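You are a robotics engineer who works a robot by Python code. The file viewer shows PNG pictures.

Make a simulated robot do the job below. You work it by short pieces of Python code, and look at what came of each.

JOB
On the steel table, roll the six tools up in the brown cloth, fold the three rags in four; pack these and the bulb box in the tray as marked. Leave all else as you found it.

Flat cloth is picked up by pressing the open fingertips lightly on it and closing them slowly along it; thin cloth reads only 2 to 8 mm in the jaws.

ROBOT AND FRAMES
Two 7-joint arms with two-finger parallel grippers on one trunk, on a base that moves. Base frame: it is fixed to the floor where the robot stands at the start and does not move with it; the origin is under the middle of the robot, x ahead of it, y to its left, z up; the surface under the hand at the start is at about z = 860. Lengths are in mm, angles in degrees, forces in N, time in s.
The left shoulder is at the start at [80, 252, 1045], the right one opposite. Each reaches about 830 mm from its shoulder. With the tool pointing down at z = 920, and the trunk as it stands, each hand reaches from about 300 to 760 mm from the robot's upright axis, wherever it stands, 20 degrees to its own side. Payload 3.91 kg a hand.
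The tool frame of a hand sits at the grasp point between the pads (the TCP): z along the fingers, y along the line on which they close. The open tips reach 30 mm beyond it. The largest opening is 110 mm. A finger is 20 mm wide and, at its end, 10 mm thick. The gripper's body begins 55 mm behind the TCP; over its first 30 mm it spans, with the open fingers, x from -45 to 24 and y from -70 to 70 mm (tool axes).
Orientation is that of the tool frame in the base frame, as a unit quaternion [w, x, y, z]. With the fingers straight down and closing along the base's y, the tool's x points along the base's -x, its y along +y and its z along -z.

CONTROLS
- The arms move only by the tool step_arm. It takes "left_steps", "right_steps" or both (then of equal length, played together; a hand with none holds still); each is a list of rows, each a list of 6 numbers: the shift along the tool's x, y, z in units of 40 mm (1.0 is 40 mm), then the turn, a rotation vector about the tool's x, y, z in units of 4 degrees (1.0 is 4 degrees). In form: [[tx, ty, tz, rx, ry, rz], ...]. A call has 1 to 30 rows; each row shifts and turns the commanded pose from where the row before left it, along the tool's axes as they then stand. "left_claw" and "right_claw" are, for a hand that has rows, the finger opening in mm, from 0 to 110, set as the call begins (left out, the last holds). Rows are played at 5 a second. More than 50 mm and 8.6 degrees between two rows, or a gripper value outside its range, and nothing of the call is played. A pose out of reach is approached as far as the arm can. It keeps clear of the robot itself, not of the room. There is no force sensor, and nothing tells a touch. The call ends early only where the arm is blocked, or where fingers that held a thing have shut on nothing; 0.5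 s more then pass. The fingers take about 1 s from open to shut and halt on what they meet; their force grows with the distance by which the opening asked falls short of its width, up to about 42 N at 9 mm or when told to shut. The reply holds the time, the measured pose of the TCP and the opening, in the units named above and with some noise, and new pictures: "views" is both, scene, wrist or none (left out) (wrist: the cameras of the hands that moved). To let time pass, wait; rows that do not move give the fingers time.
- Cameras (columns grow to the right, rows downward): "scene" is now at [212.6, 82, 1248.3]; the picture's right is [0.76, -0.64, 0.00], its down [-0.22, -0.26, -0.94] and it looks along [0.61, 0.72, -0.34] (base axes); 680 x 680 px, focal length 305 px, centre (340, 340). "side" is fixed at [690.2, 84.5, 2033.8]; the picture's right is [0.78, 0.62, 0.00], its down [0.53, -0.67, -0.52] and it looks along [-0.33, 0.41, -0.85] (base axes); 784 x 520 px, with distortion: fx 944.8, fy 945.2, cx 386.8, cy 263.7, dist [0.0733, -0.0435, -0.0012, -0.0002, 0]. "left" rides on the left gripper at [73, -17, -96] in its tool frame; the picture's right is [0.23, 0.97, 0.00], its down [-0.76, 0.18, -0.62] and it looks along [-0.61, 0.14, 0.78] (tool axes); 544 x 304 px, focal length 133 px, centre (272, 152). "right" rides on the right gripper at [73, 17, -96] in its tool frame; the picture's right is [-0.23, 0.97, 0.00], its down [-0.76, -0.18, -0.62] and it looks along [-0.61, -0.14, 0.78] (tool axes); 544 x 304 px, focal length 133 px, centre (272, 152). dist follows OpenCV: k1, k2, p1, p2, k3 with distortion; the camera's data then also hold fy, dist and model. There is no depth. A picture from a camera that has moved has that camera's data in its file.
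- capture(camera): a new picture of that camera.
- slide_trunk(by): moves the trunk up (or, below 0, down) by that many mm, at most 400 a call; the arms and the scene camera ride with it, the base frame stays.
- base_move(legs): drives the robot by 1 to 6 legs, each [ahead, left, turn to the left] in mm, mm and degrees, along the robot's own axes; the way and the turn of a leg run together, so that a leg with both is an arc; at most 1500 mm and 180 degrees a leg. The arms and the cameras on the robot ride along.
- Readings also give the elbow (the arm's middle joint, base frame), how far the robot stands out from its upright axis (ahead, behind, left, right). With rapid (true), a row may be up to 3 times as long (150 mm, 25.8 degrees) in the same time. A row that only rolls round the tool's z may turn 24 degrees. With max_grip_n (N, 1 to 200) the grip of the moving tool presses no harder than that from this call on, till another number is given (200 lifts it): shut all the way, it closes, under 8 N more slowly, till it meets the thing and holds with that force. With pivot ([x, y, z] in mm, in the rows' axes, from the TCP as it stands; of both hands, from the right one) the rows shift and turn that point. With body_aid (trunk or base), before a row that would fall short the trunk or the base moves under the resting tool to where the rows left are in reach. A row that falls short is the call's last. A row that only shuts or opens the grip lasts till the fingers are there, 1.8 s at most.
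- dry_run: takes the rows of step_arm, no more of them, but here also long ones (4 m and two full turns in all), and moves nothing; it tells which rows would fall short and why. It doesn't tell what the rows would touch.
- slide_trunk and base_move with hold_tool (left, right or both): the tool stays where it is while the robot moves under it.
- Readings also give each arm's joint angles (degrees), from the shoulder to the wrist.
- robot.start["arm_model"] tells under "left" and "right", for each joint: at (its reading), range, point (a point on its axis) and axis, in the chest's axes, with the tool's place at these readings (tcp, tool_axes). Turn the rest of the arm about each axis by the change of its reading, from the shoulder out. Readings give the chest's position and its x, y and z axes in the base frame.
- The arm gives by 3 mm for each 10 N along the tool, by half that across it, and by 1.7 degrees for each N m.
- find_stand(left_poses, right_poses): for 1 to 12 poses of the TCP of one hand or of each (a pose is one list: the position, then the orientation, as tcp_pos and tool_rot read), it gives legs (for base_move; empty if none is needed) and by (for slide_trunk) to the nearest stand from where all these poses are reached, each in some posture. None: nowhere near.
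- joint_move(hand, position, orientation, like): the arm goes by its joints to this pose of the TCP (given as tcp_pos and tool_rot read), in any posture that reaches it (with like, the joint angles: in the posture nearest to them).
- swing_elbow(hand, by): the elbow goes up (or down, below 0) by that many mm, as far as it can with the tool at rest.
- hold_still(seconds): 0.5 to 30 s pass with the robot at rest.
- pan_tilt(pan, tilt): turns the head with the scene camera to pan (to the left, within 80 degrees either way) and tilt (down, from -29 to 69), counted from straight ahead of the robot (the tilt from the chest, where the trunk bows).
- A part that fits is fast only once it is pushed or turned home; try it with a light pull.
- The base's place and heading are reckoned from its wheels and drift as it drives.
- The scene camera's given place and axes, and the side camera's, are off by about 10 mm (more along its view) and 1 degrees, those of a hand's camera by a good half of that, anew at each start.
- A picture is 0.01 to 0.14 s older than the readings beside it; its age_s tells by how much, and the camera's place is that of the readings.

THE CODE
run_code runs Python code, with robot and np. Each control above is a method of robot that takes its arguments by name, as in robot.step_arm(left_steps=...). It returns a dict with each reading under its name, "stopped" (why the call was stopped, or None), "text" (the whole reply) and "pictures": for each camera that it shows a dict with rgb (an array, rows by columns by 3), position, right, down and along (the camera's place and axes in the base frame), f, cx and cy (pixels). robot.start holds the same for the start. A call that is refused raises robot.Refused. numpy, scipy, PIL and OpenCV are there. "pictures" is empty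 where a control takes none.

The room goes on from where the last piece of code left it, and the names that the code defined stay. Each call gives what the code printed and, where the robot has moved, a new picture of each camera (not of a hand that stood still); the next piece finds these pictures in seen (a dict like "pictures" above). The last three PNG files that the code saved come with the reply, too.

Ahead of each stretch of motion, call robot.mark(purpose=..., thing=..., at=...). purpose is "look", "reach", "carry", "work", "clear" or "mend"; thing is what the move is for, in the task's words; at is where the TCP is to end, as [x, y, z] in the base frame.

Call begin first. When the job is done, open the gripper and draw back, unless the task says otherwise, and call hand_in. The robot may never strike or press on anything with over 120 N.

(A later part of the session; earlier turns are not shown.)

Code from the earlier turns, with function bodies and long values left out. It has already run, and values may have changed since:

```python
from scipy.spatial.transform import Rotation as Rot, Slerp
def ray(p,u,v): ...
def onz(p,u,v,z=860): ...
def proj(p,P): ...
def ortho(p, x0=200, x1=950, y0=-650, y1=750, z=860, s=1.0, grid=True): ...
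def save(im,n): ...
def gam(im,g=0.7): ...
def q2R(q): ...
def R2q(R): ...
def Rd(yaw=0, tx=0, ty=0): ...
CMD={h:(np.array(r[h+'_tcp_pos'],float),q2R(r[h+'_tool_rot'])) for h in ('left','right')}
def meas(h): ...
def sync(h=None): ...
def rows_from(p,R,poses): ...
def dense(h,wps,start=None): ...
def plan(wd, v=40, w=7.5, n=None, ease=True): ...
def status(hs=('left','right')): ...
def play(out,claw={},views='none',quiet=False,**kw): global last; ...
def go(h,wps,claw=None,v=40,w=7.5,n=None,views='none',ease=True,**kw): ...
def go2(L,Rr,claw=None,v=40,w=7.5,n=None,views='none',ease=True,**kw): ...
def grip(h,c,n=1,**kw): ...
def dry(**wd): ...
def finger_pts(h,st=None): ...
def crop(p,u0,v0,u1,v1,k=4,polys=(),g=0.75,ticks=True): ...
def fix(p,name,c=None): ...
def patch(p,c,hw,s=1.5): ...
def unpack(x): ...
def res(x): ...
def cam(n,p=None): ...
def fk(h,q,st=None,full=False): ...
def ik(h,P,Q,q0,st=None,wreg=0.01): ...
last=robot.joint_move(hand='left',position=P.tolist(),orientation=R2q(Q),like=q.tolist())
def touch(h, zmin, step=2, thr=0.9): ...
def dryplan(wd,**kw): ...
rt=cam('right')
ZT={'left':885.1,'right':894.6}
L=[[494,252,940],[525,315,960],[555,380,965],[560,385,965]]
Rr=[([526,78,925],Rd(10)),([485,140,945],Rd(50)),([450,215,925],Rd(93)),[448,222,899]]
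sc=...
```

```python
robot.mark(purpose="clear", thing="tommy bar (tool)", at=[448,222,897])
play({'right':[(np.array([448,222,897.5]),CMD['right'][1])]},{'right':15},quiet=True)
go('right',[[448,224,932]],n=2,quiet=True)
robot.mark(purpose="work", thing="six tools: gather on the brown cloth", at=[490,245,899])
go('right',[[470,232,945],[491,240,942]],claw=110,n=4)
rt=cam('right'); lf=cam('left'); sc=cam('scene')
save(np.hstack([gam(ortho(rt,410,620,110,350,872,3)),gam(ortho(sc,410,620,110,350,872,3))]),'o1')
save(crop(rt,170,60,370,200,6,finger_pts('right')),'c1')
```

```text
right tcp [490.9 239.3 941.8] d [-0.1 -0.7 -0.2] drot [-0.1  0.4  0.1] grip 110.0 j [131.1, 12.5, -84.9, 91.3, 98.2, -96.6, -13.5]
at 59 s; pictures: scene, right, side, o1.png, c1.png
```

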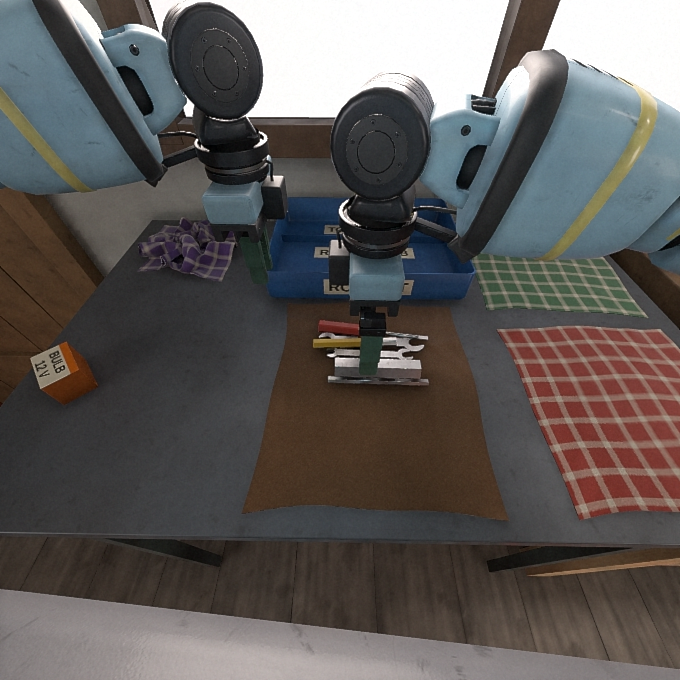

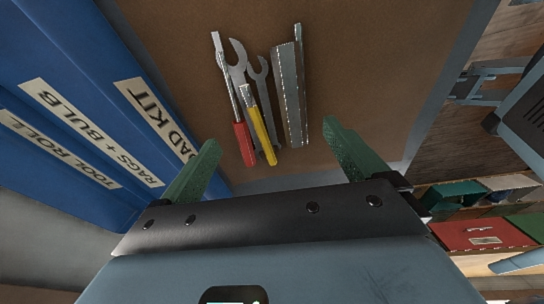

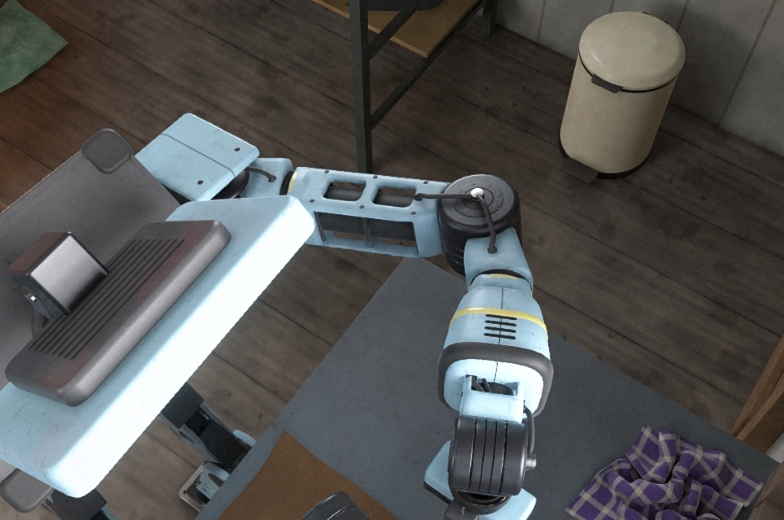

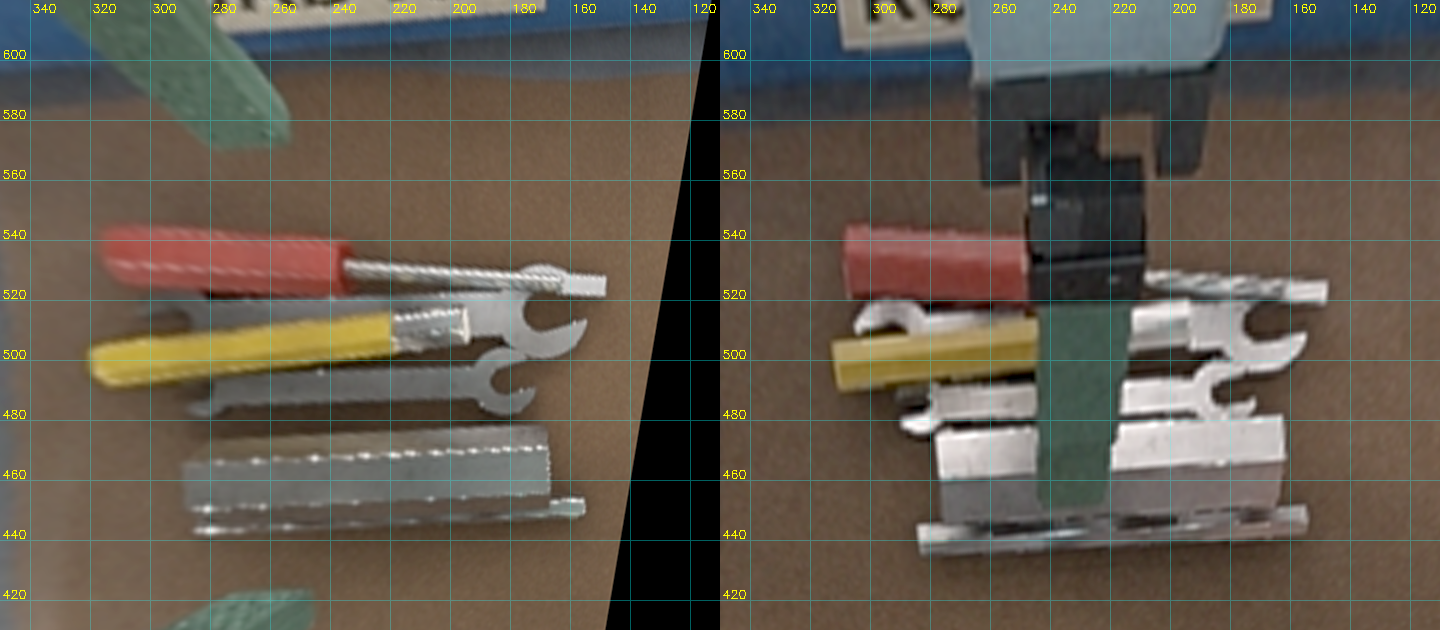

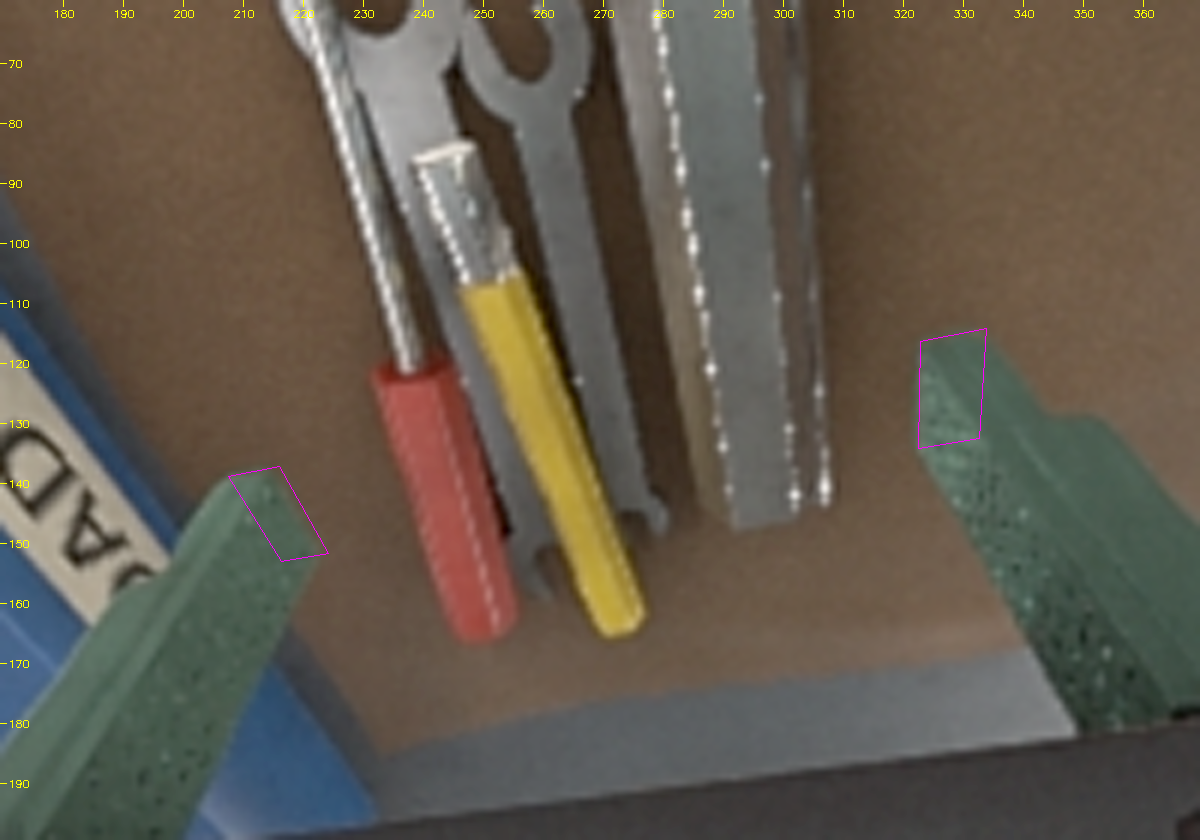

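```python
go('right',[[490,240,899]],v=20,quiet=False)
if meas('right')[0][2]-CMD['right'][0][2]<2:
    grip('right',58,n=4,max_grip_n=12)
rt=cam('right'); sc=cam('scene')
save(crop(rt,150,20,390,200,5,finger_pts('right')),'c1'); save(crop(sc,280,280,480,400,6),'c2')
```

```text
right tcp [490.4 239.8 898.7] d [ 0.4 -0.2 -0.3] drot [-0.   0.2  0.1] grip 110.0 j [127.6, 13.0, -88.1, 93.0, 94.7, -92.6, -12.9]
right tcp [489.6 240.1 901.1] d [-0.4  0.1  2.1] drot [0.2 0.1 0.2] grip 60.5 j [127.8, 13.1, -87.9, 93.2, 94.8, -92.7, -12.8]
at 66 s; pictures: scene, right, side, c1.png, c2.png
```

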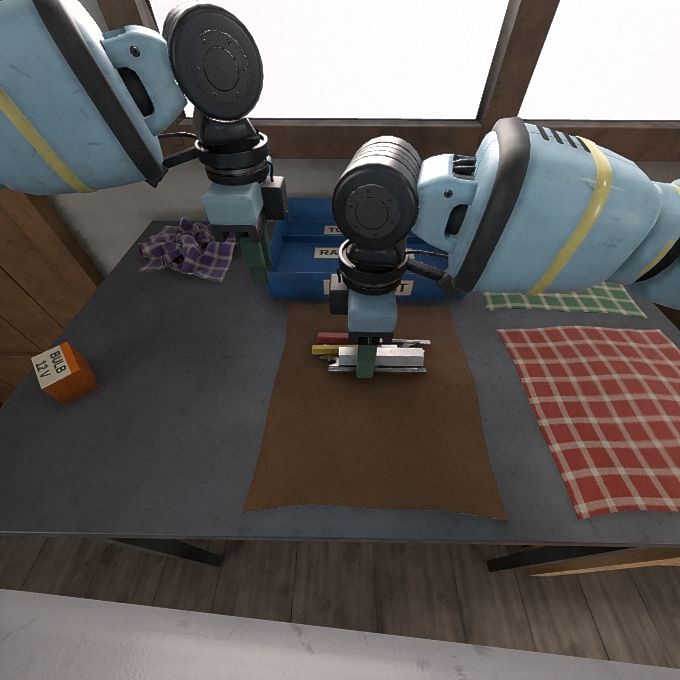

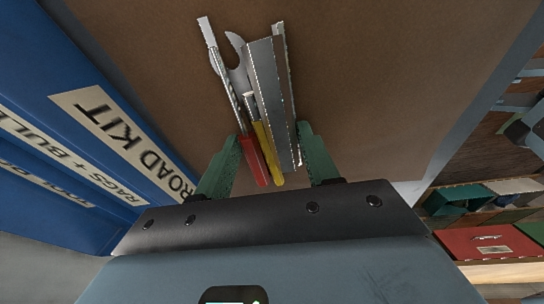

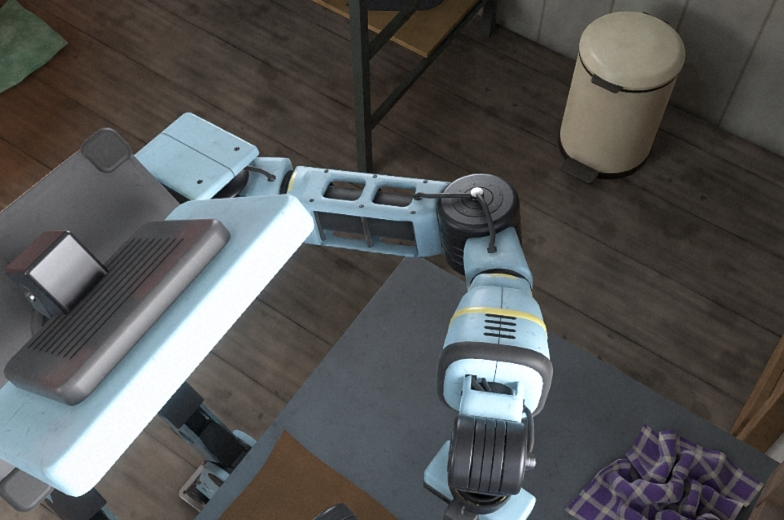

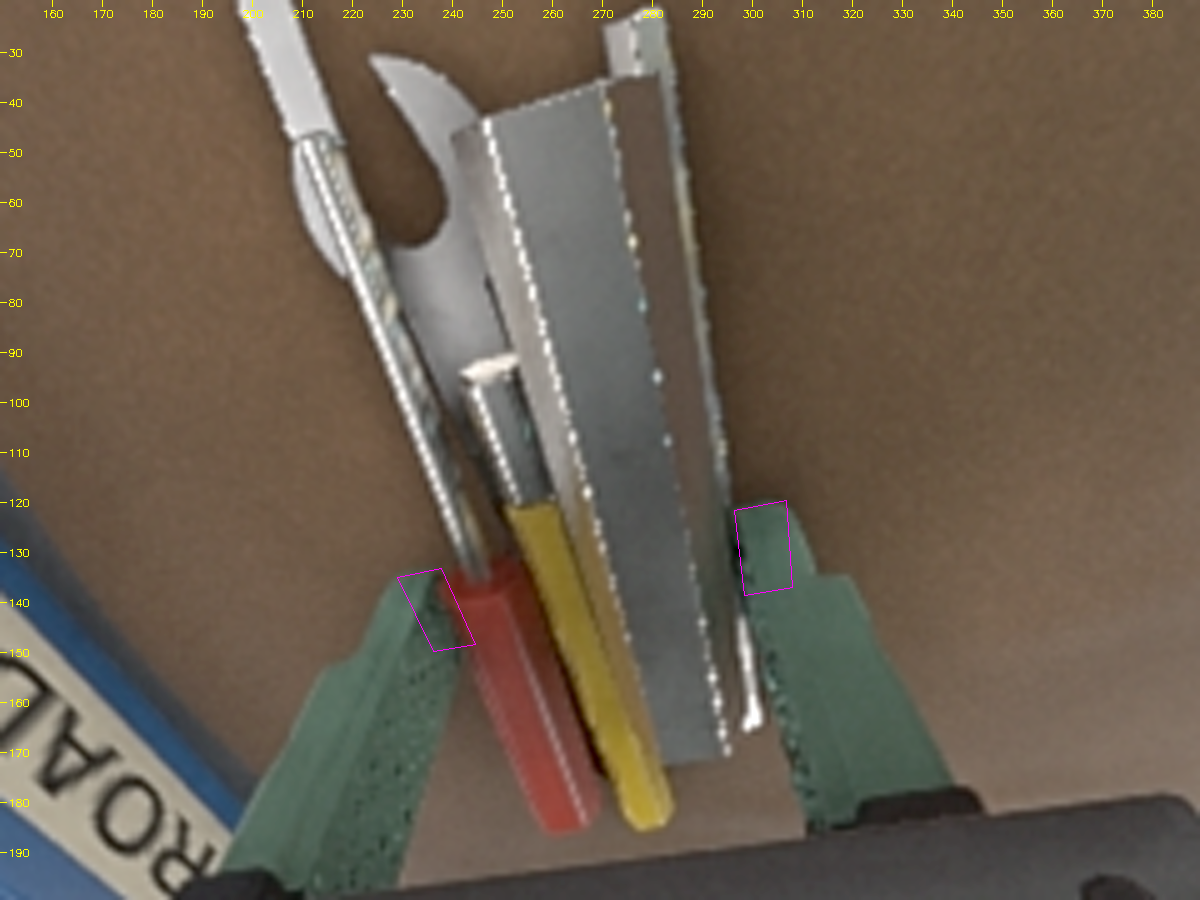

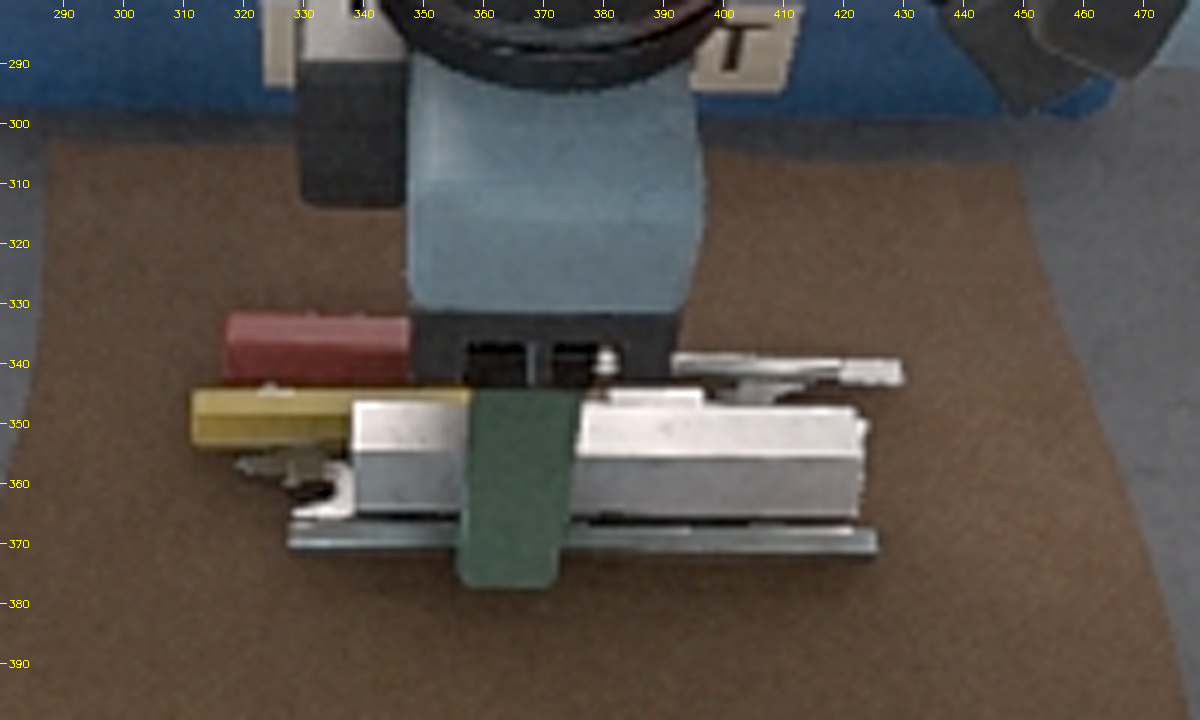

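```python
robot.mark(purpose="clear", thing="six tools", at=[490,240,940])
play({'right':[(np.array([490,240,901.]),CMD['right'][1])]*2},{'right':70},quiet=True,max_grip_n=200)
go('right',[[491,238,942]],n=2,quiet=True)
robot.mark(purpose="reach", thing="brown cloth, far edge", at=[572,230,890])
L=[[563,350,960],[567,312,940],[568,304,915],[568,304,888]]
Rr=[[520,195,950],[565,160,942],[575,154,922],[575,154,897.5]]
if dryplan({'left':L,'right':Rr},v=35):
    go2(L,Rr,claw=30,v=35)
    touch(['left','right'],880,thr=1.2)
    status()
    rt=cam('right'); lf=cam('left')
    save(np.hstack([crop(lf,190,70,350,190,5),crop(rt,190,70,350,190,5)]),'c1')
```

```text
dry: every row is in reach
left tcp [567.8 304.8 887.6] d [-0.2  0.8 -0.4] drot [ 0.2 -0.1 -0.2] grip 30.0 j [126.7, 17.9, -89.9, 81.5, 93.0, -91.8, -23.5]
right tcp [575.  153.7 897.7] d [ 0.  -0.3  0.2] drot [0.2 0.1 0.1] grip 30.4 j [126.2, 20.6, -87.3, 81.5, 92.5, -94.0, -32.0]
  z [('left', np.float64(886.0), np.float64(886.5)), ('right', np.float64(895.5), np.float64(896.3))]
  z [('left', np.float64(884.0), np.float64(886.2)), ('right', np.float64(893.5), np.float64(896.1))]
left tcp [567.6 304.4 886.2] d [-0.4  0.4  2.2] drot [ 0.2 -0.3 -0.1] grip 30.0 j [126.6, 17.9, -89.9, 81.7, 92.8, -91.7, -23.4]
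right tcp [574.9 153.7 896.1] d [-0.1 -0.3  2.6] drot [ 0.2 -0.2  0.1] grip 30.4 j [127.0, 20.7, -88.8, 81.7, 93.2, -92.8, -32.0]
at 72 s; pictures: scene, right, left, side, c1.png
```

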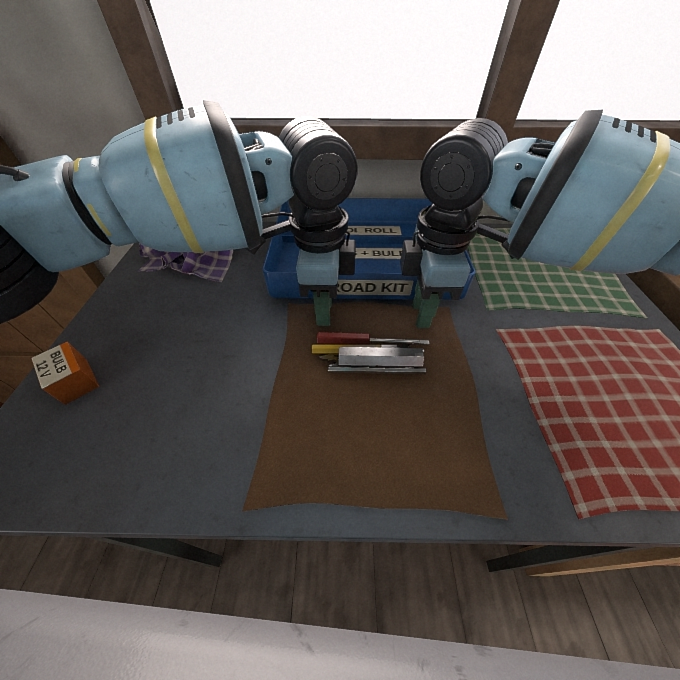

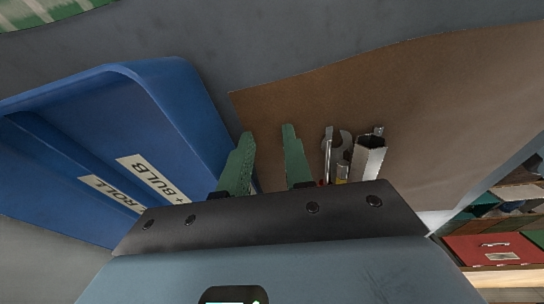

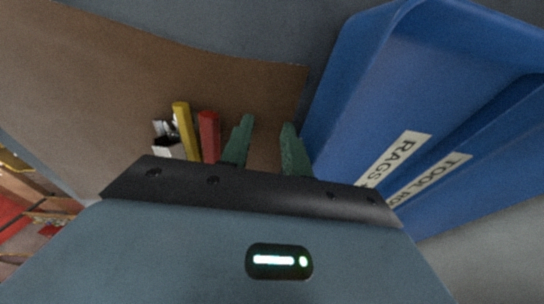

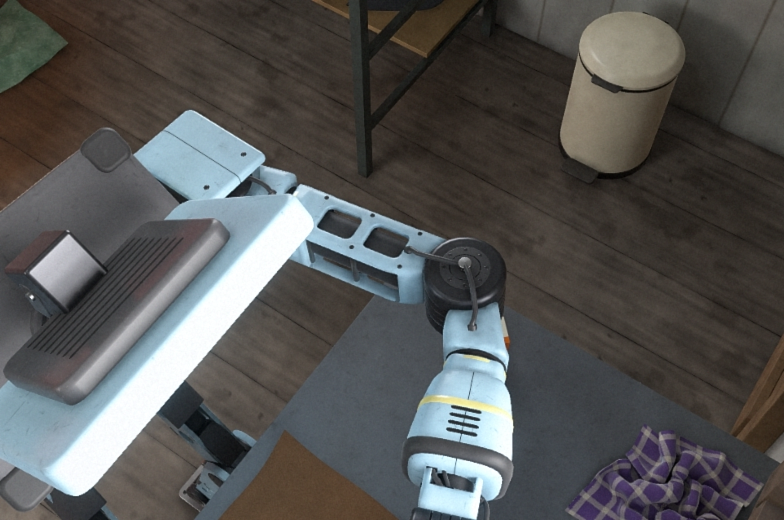

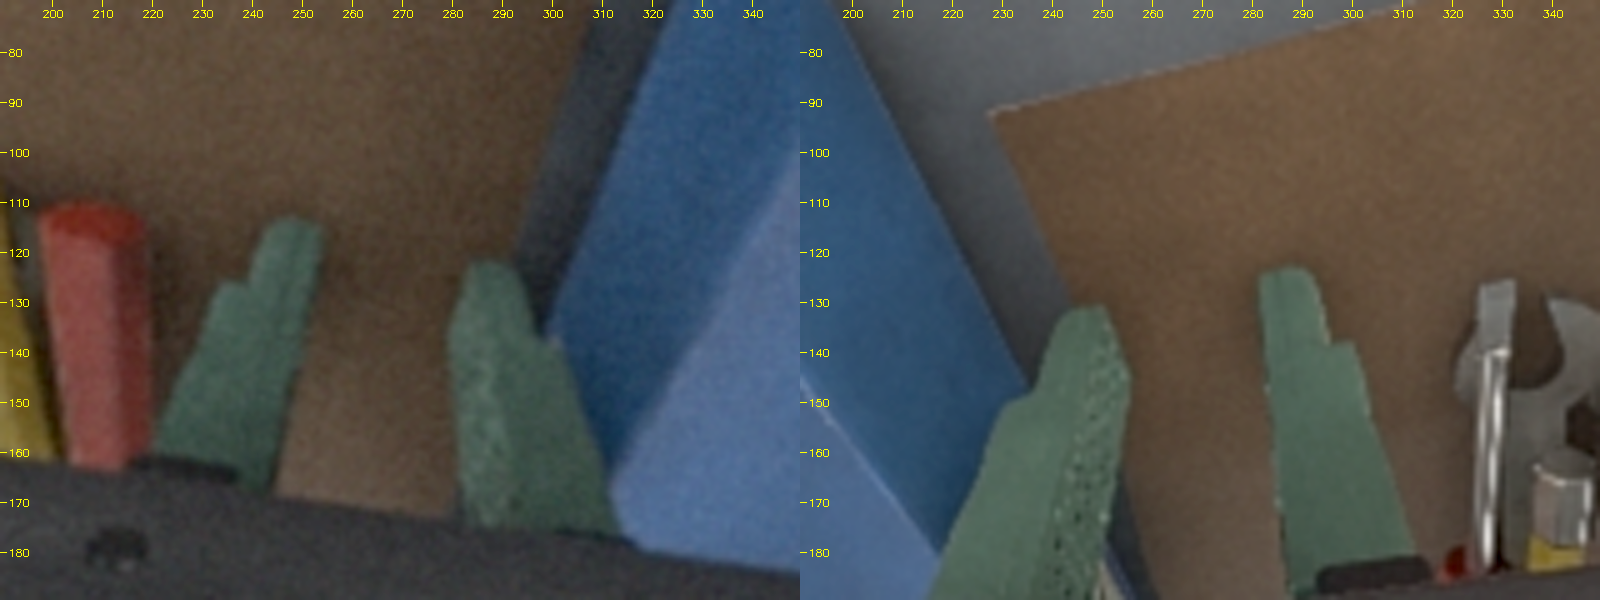

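```python
robot.mark(purpose="work", thing="brown cloth: pinch the far edge", at=[570,230,890])
def line(h,d,n,R=None):
    p,Q=CMD[h]; return [(p+np.array(d,float)*(i+1)/n,Q) for i in range(n)]
t0=last['clock']
play({'left':line('left',[-6,0,1],6),'right':line('right',[-6,0,1.3],6)},{'left':0,'right':0},max_grip_n=7)
print(last['clock']-t0)
def hv(k=5): 
    rt=cam('right'); lf=cam('left'); save(np.hstack([crop(lf,170,40,370,190,k),crop(rt,170,40,370,190,k)]),'c1')
hv(4)
```

```text
left tcp [562.  303.7 886.3] d [ 0.  -0.3  1.3] drot [ 0.1 -0.2 -0.2] grip 1.7 j [127.5, 18.4, -90.9, 83.2, 93.7, -90.9, -22.4]
right tcp [568.9 154.3 896.2] d [-0.1  0.3  1.4] drot [-0.1 -0.4  0.2] grip 7.4 j [127.1, 21.2, -88.8, 83.6, 92.9, -92.9, -30.7]
2.0
at 73 s; pictures: scene, right, left, side, c1.png
```

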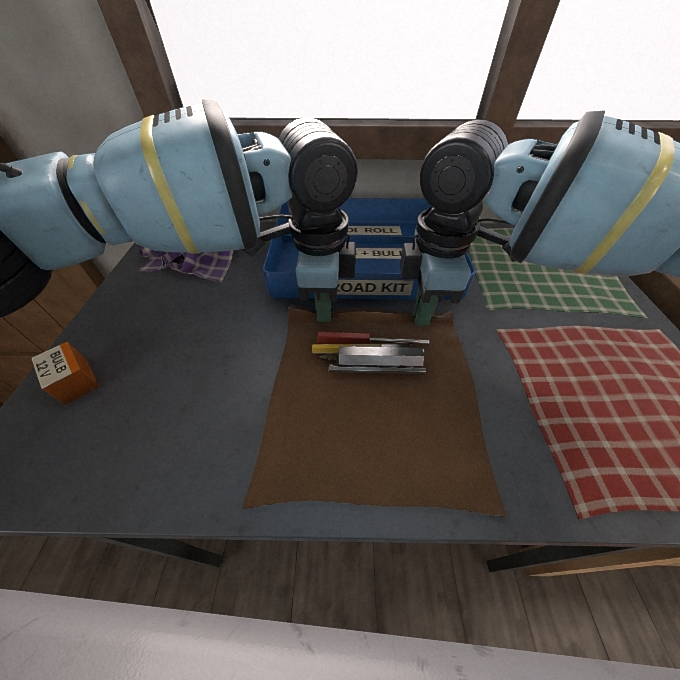

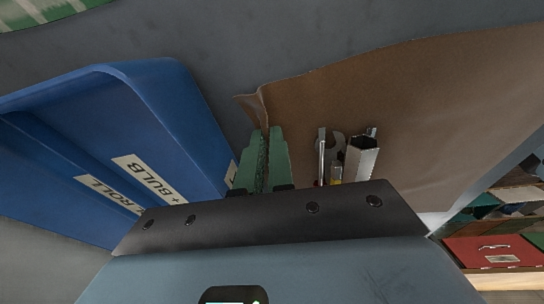

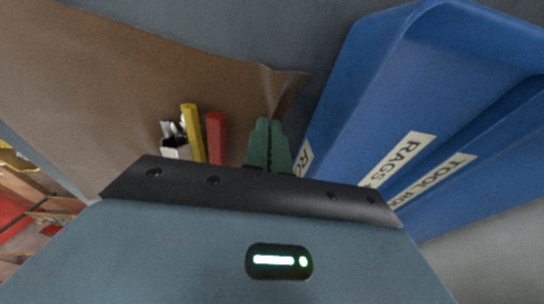

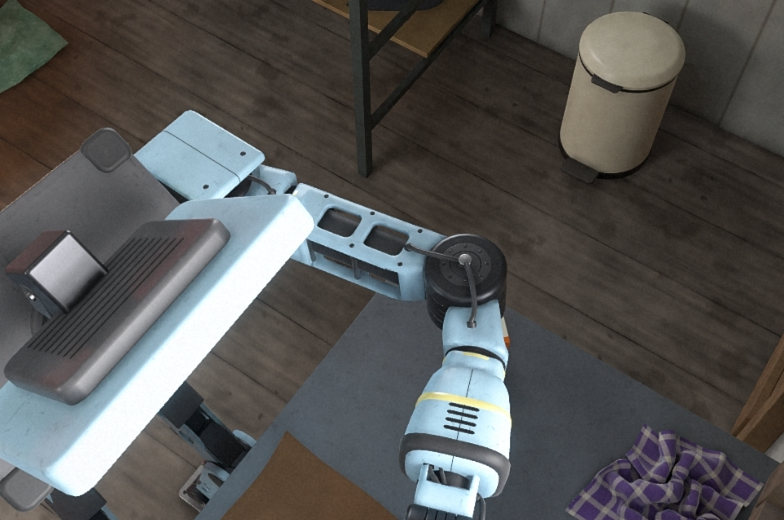

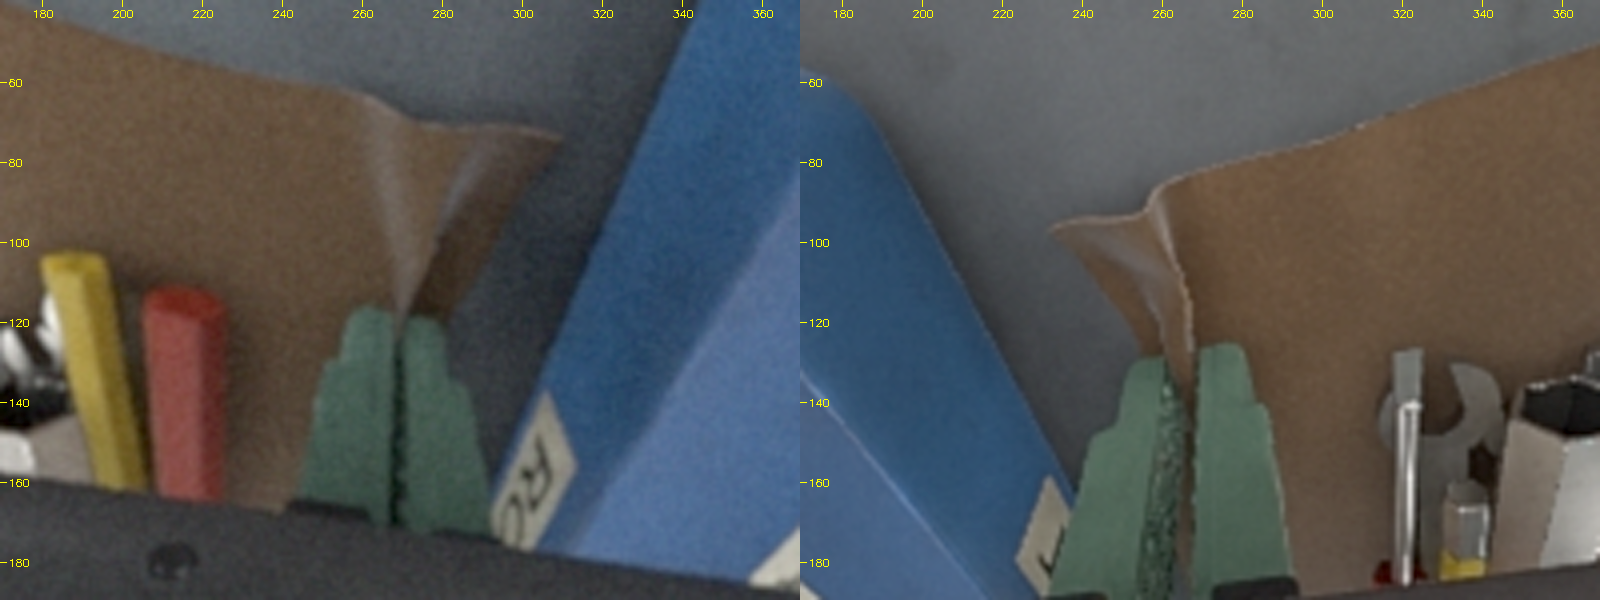

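```python
def tip(h,x,y,ht,Q):
    # pose with the middle of the fingertips at (x,y), ht above the table
    return (np.array([x,y,ZT[h]-30+ht])-Q.apply([0,0,30]),Q)
def tipnow(h):
    p,Q=meas(h); t=p+Q.apply([0,0,30]); return np.array([t[0],t[1],t[2]-(ZT[h]-30)])
def Rroll(h,ty,a=3.): # jaws across the roll, leaned about the roll's axis
    return Rot.from_euler('z',a,degrees=True)*Rd(-90 if h=='left' else 90,0,ty)
grip(['left','right'],0,n=2,max_grip_n=30)
robot.mark(purpose="work", thing="brown cloth: roll over the tools", at=[480,230,935])
path=[(552,20,-3),(534,40,-10),(510,52,-18),(490,52,-25)]
L=[tip('left',x-3.7,304,ht,Rroll('left',t)) for x,ht,t in path]
Rr=[tip('right',x+3.7,154,ht,Rroll('right',t)) for x,ht,t in path]
if dryplan({'left':L,'right':Rr},v=12):
    go2(L,Rr,v=12); hv(4)
```

```text
left tcp [561.7 303.9 886.4] d [-0.3 -0.1  1.4] drot [ 0.  -0.3 -0.2] grip 2.0 j [127.5, 18.5, -90.9, 83.5, 93.6, -90.8, -22.3]
right tcp [569.1 154.3 896.2] d [0.1 0.3 1.4] drot [-0.  -0.   0.3] grip 5.2 j [127.0, 21.1, -88.7, 83.2, 93.2, -93.1, -30.9]
dry: every row is in reach
left tcp [473.9 304.1 934.6] d [0.3 0.8 0.3] drot [-0.1 -0.1  0.1] grip 2.0 j [136.0, 25.6, -92.1, 119.9, 76.9, -90.3, 7.5]
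right tcp [480.9 153.6 944.2] d [-0.1  0.3  0.4] drot [ 0.2  0.2 -0.1] grip 5.2 j [133.8, 31.1, -88.4, 121.4, 76.6, -90.0, -2.6]
at 77 s; pictures: scene, right, left, side, c1.png
```

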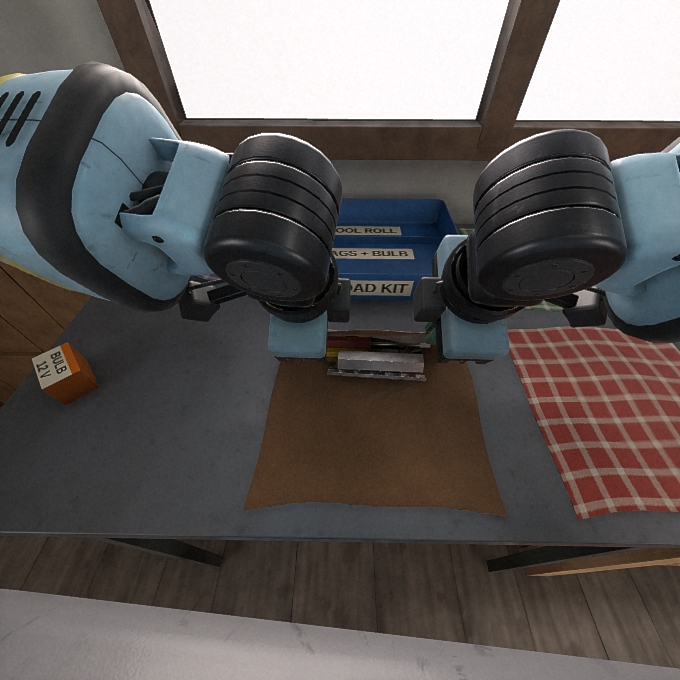

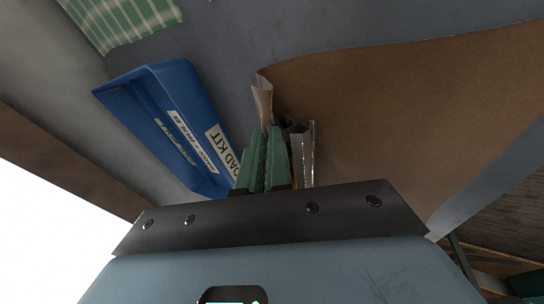

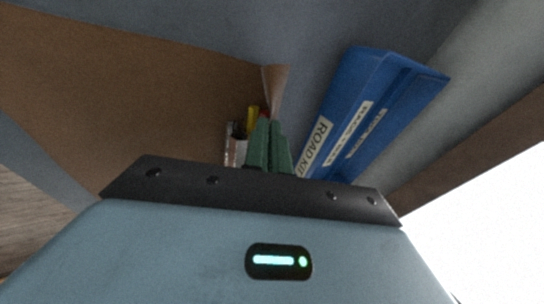

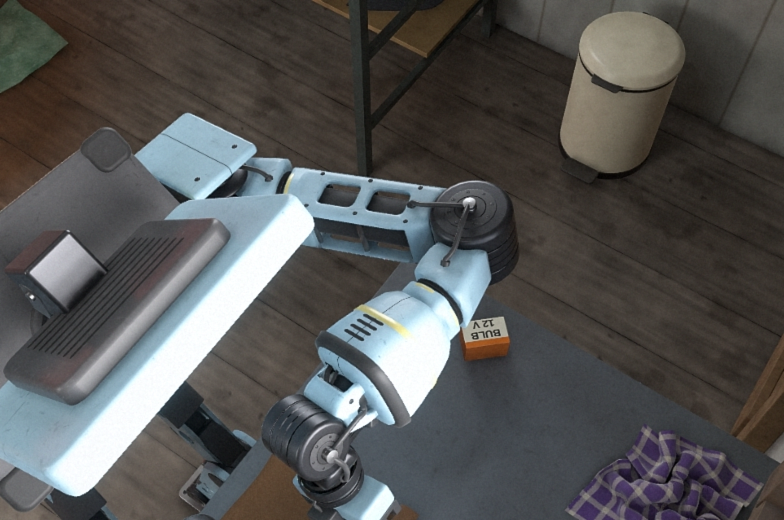

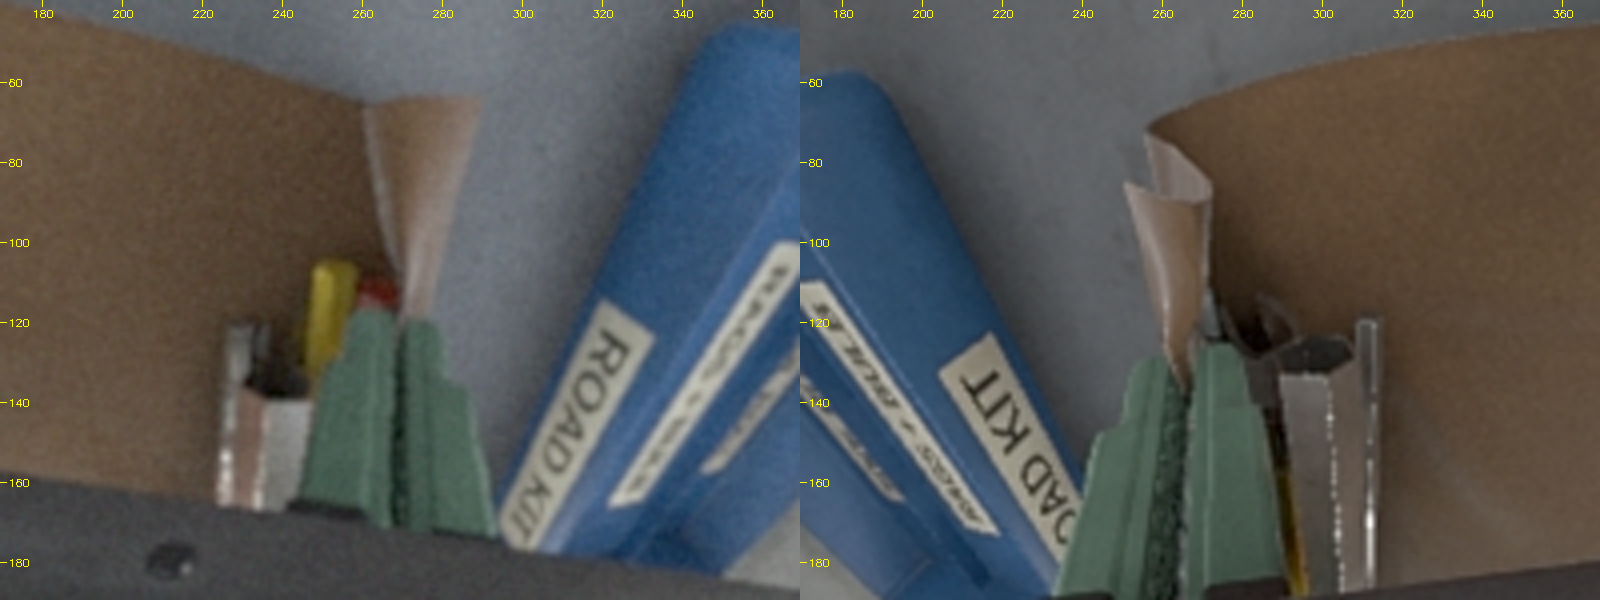

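```python
print('bar',onz(cam('scene'),377,376,868))
path=[(470,50,-32),(452,44,-39),(438,37,-44)]
L=[tip('left',x-3.7,304,ht,Rroll('left',t)) for x,ht,t in path]
Rr=[tip('right',x+3.7,154,ht,Rroll('right',t)) for x,ht,t in path]
if dryplan({'left':L,'right':Rr},v=12):
    go2(L,Rr,v=12); hv(4); save(crop(cam('scene'),280,300,480,440,6),'c2')
```

```text
bar [453.34 219.56 868.  ]
dry: every row is in reach
left tcp [413.4 303.2 914. ] d [-0.1  0.3  0.3] drot [-0.1 -0.1 -0.3] grip 2.0 j [137.3, 19.7, -100.1, 139.2, 57.2, -100.1, 31.7]
right tcp [421.1 153.6 922.9] d [ 0.2  0.7 -0.3] drot [0.2 0.2 0.1] grip 2.3 j [133.9, 28.8, -95.9, 142.6, 54.0, -97.5, 20.1]
at 79 s; pictures: scene, right, left, side, c1.png, c2.png
```

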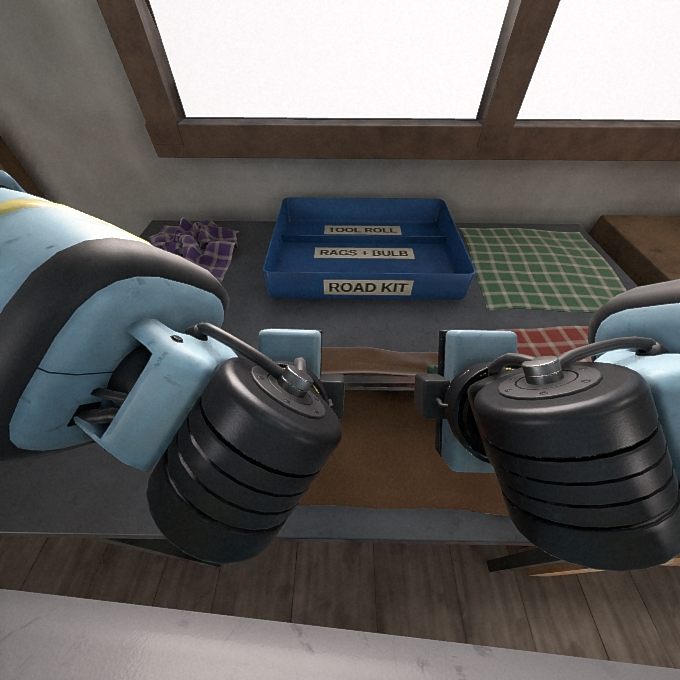

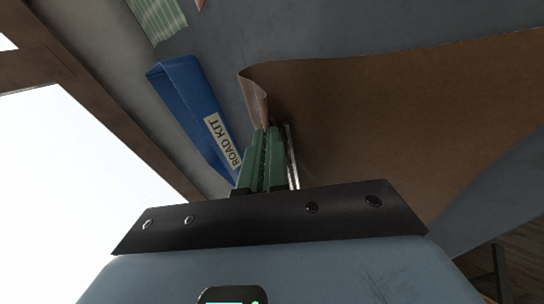

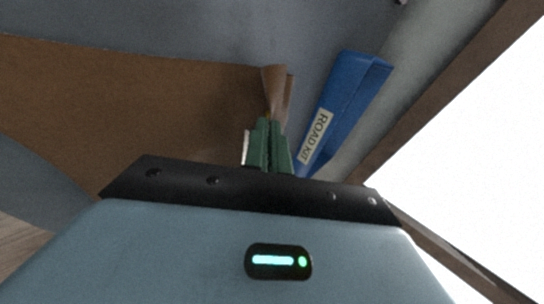

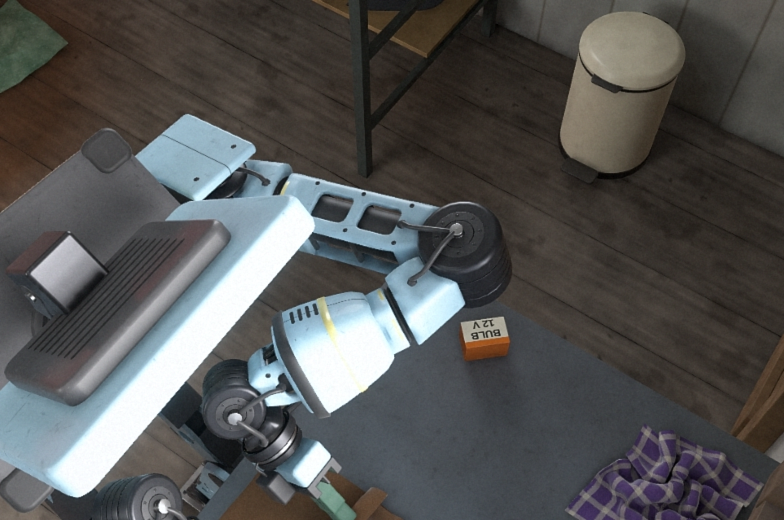

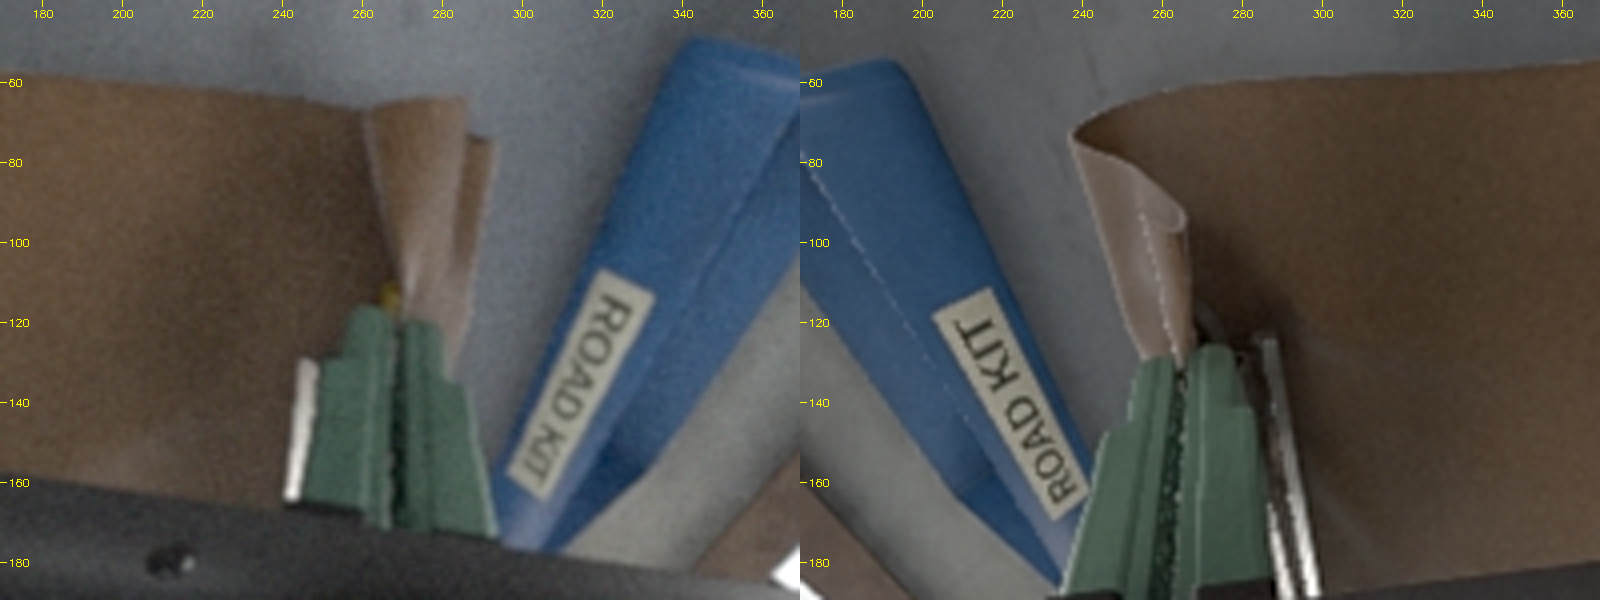

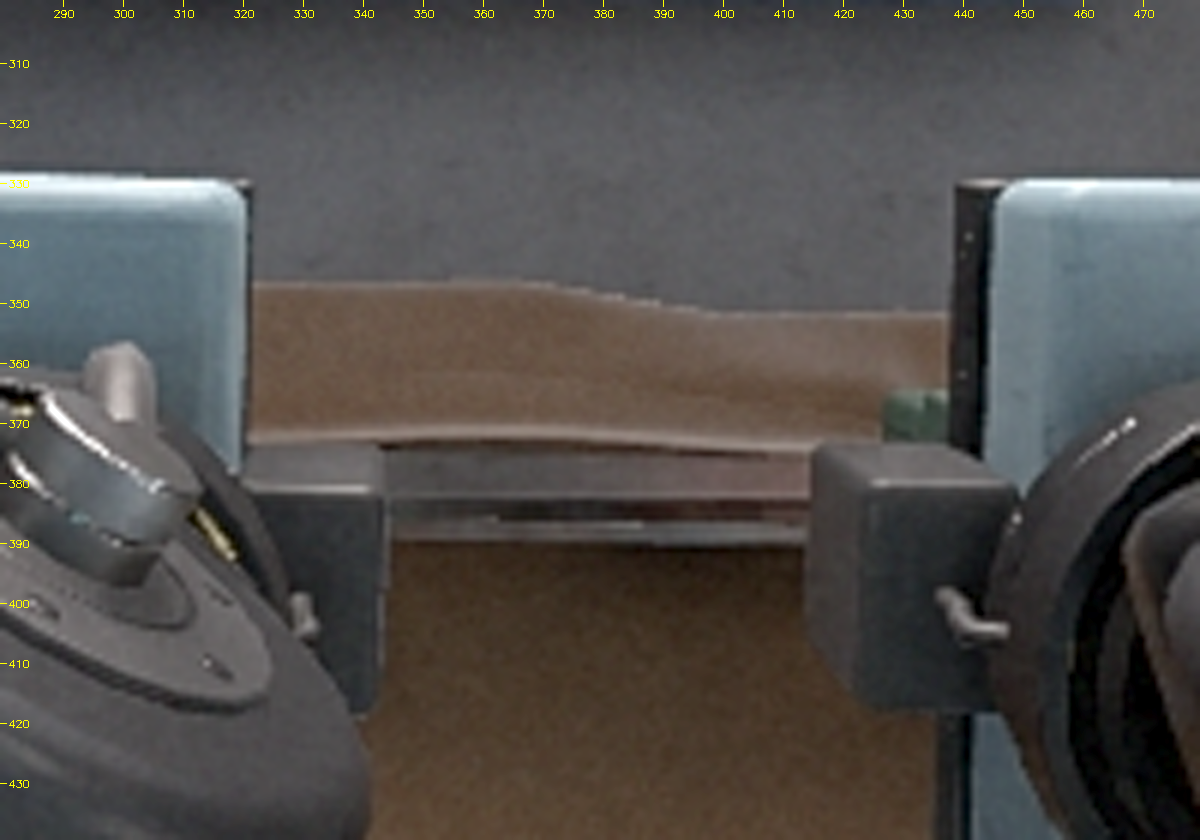

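```python
def pair(path,yl=304,yr=154):
    L=[tip('left',x-(yl-229)*.05,yl,ht,Rroll('left',t)) for x,ht,t in path]
    Rr=[tip('right',x-(yr-229)*.05,yr,ht,Rroll('right',t)) for x,ht,t in path]
    return L,Rr
L,Rr=pair([(426,30,-38)])
go2(L,Rr,n=3)
robot.mark(purpose="clear", thing="brown cloth, far edge", at=[385,230,930])
L,Rr=pair([(421,28,-34),(405,26,-24),(385,40,-12)])
if dryplan({'left':L,'right':Rr},v=10,w=5):
    go2(L,Rr,claw=16,v=10,w=5); hv(4); save(crop(cam('scene'),260,320,500,480,5),'c2')
```

```text
left tcp [403.4 303.2 909.3] d [-0.4  0.2  0.6] drot [ 0.   0.  -0.2] grip 2.0 j [136.2, 20.6, -97.5, 138.4, 63.2, -98.4, 29.9]
right tcp [410.4 153.7 918.5] d [-0.9  0.7  0.3] drot [0.3 0.2 0.2] grip 2.3 j [133.3, 29.3, -93.5, 141.7, 60.8, -96.2, 18.7]
dry: every row is in reach
left tcp [375.1 304.3 924.7] d [0.1 0.6 0.3] drot [-0.1  0.1 -0.2] grip 15.9 j [133.5, 25.2, -86.4, 130.0, 91.1, -93.7, 17.5]
right tcp [382.6 153.9 934.1] d [0.1 0.2 0.2] drot [0.2 0.1 0.1] grip 16.4 j [132.5, 30.5, -83.7, 131.4, 91.4, -94.4, 7.9]
at 82 s; pictures: scene, right, left, side, c1.png, c2.png
```

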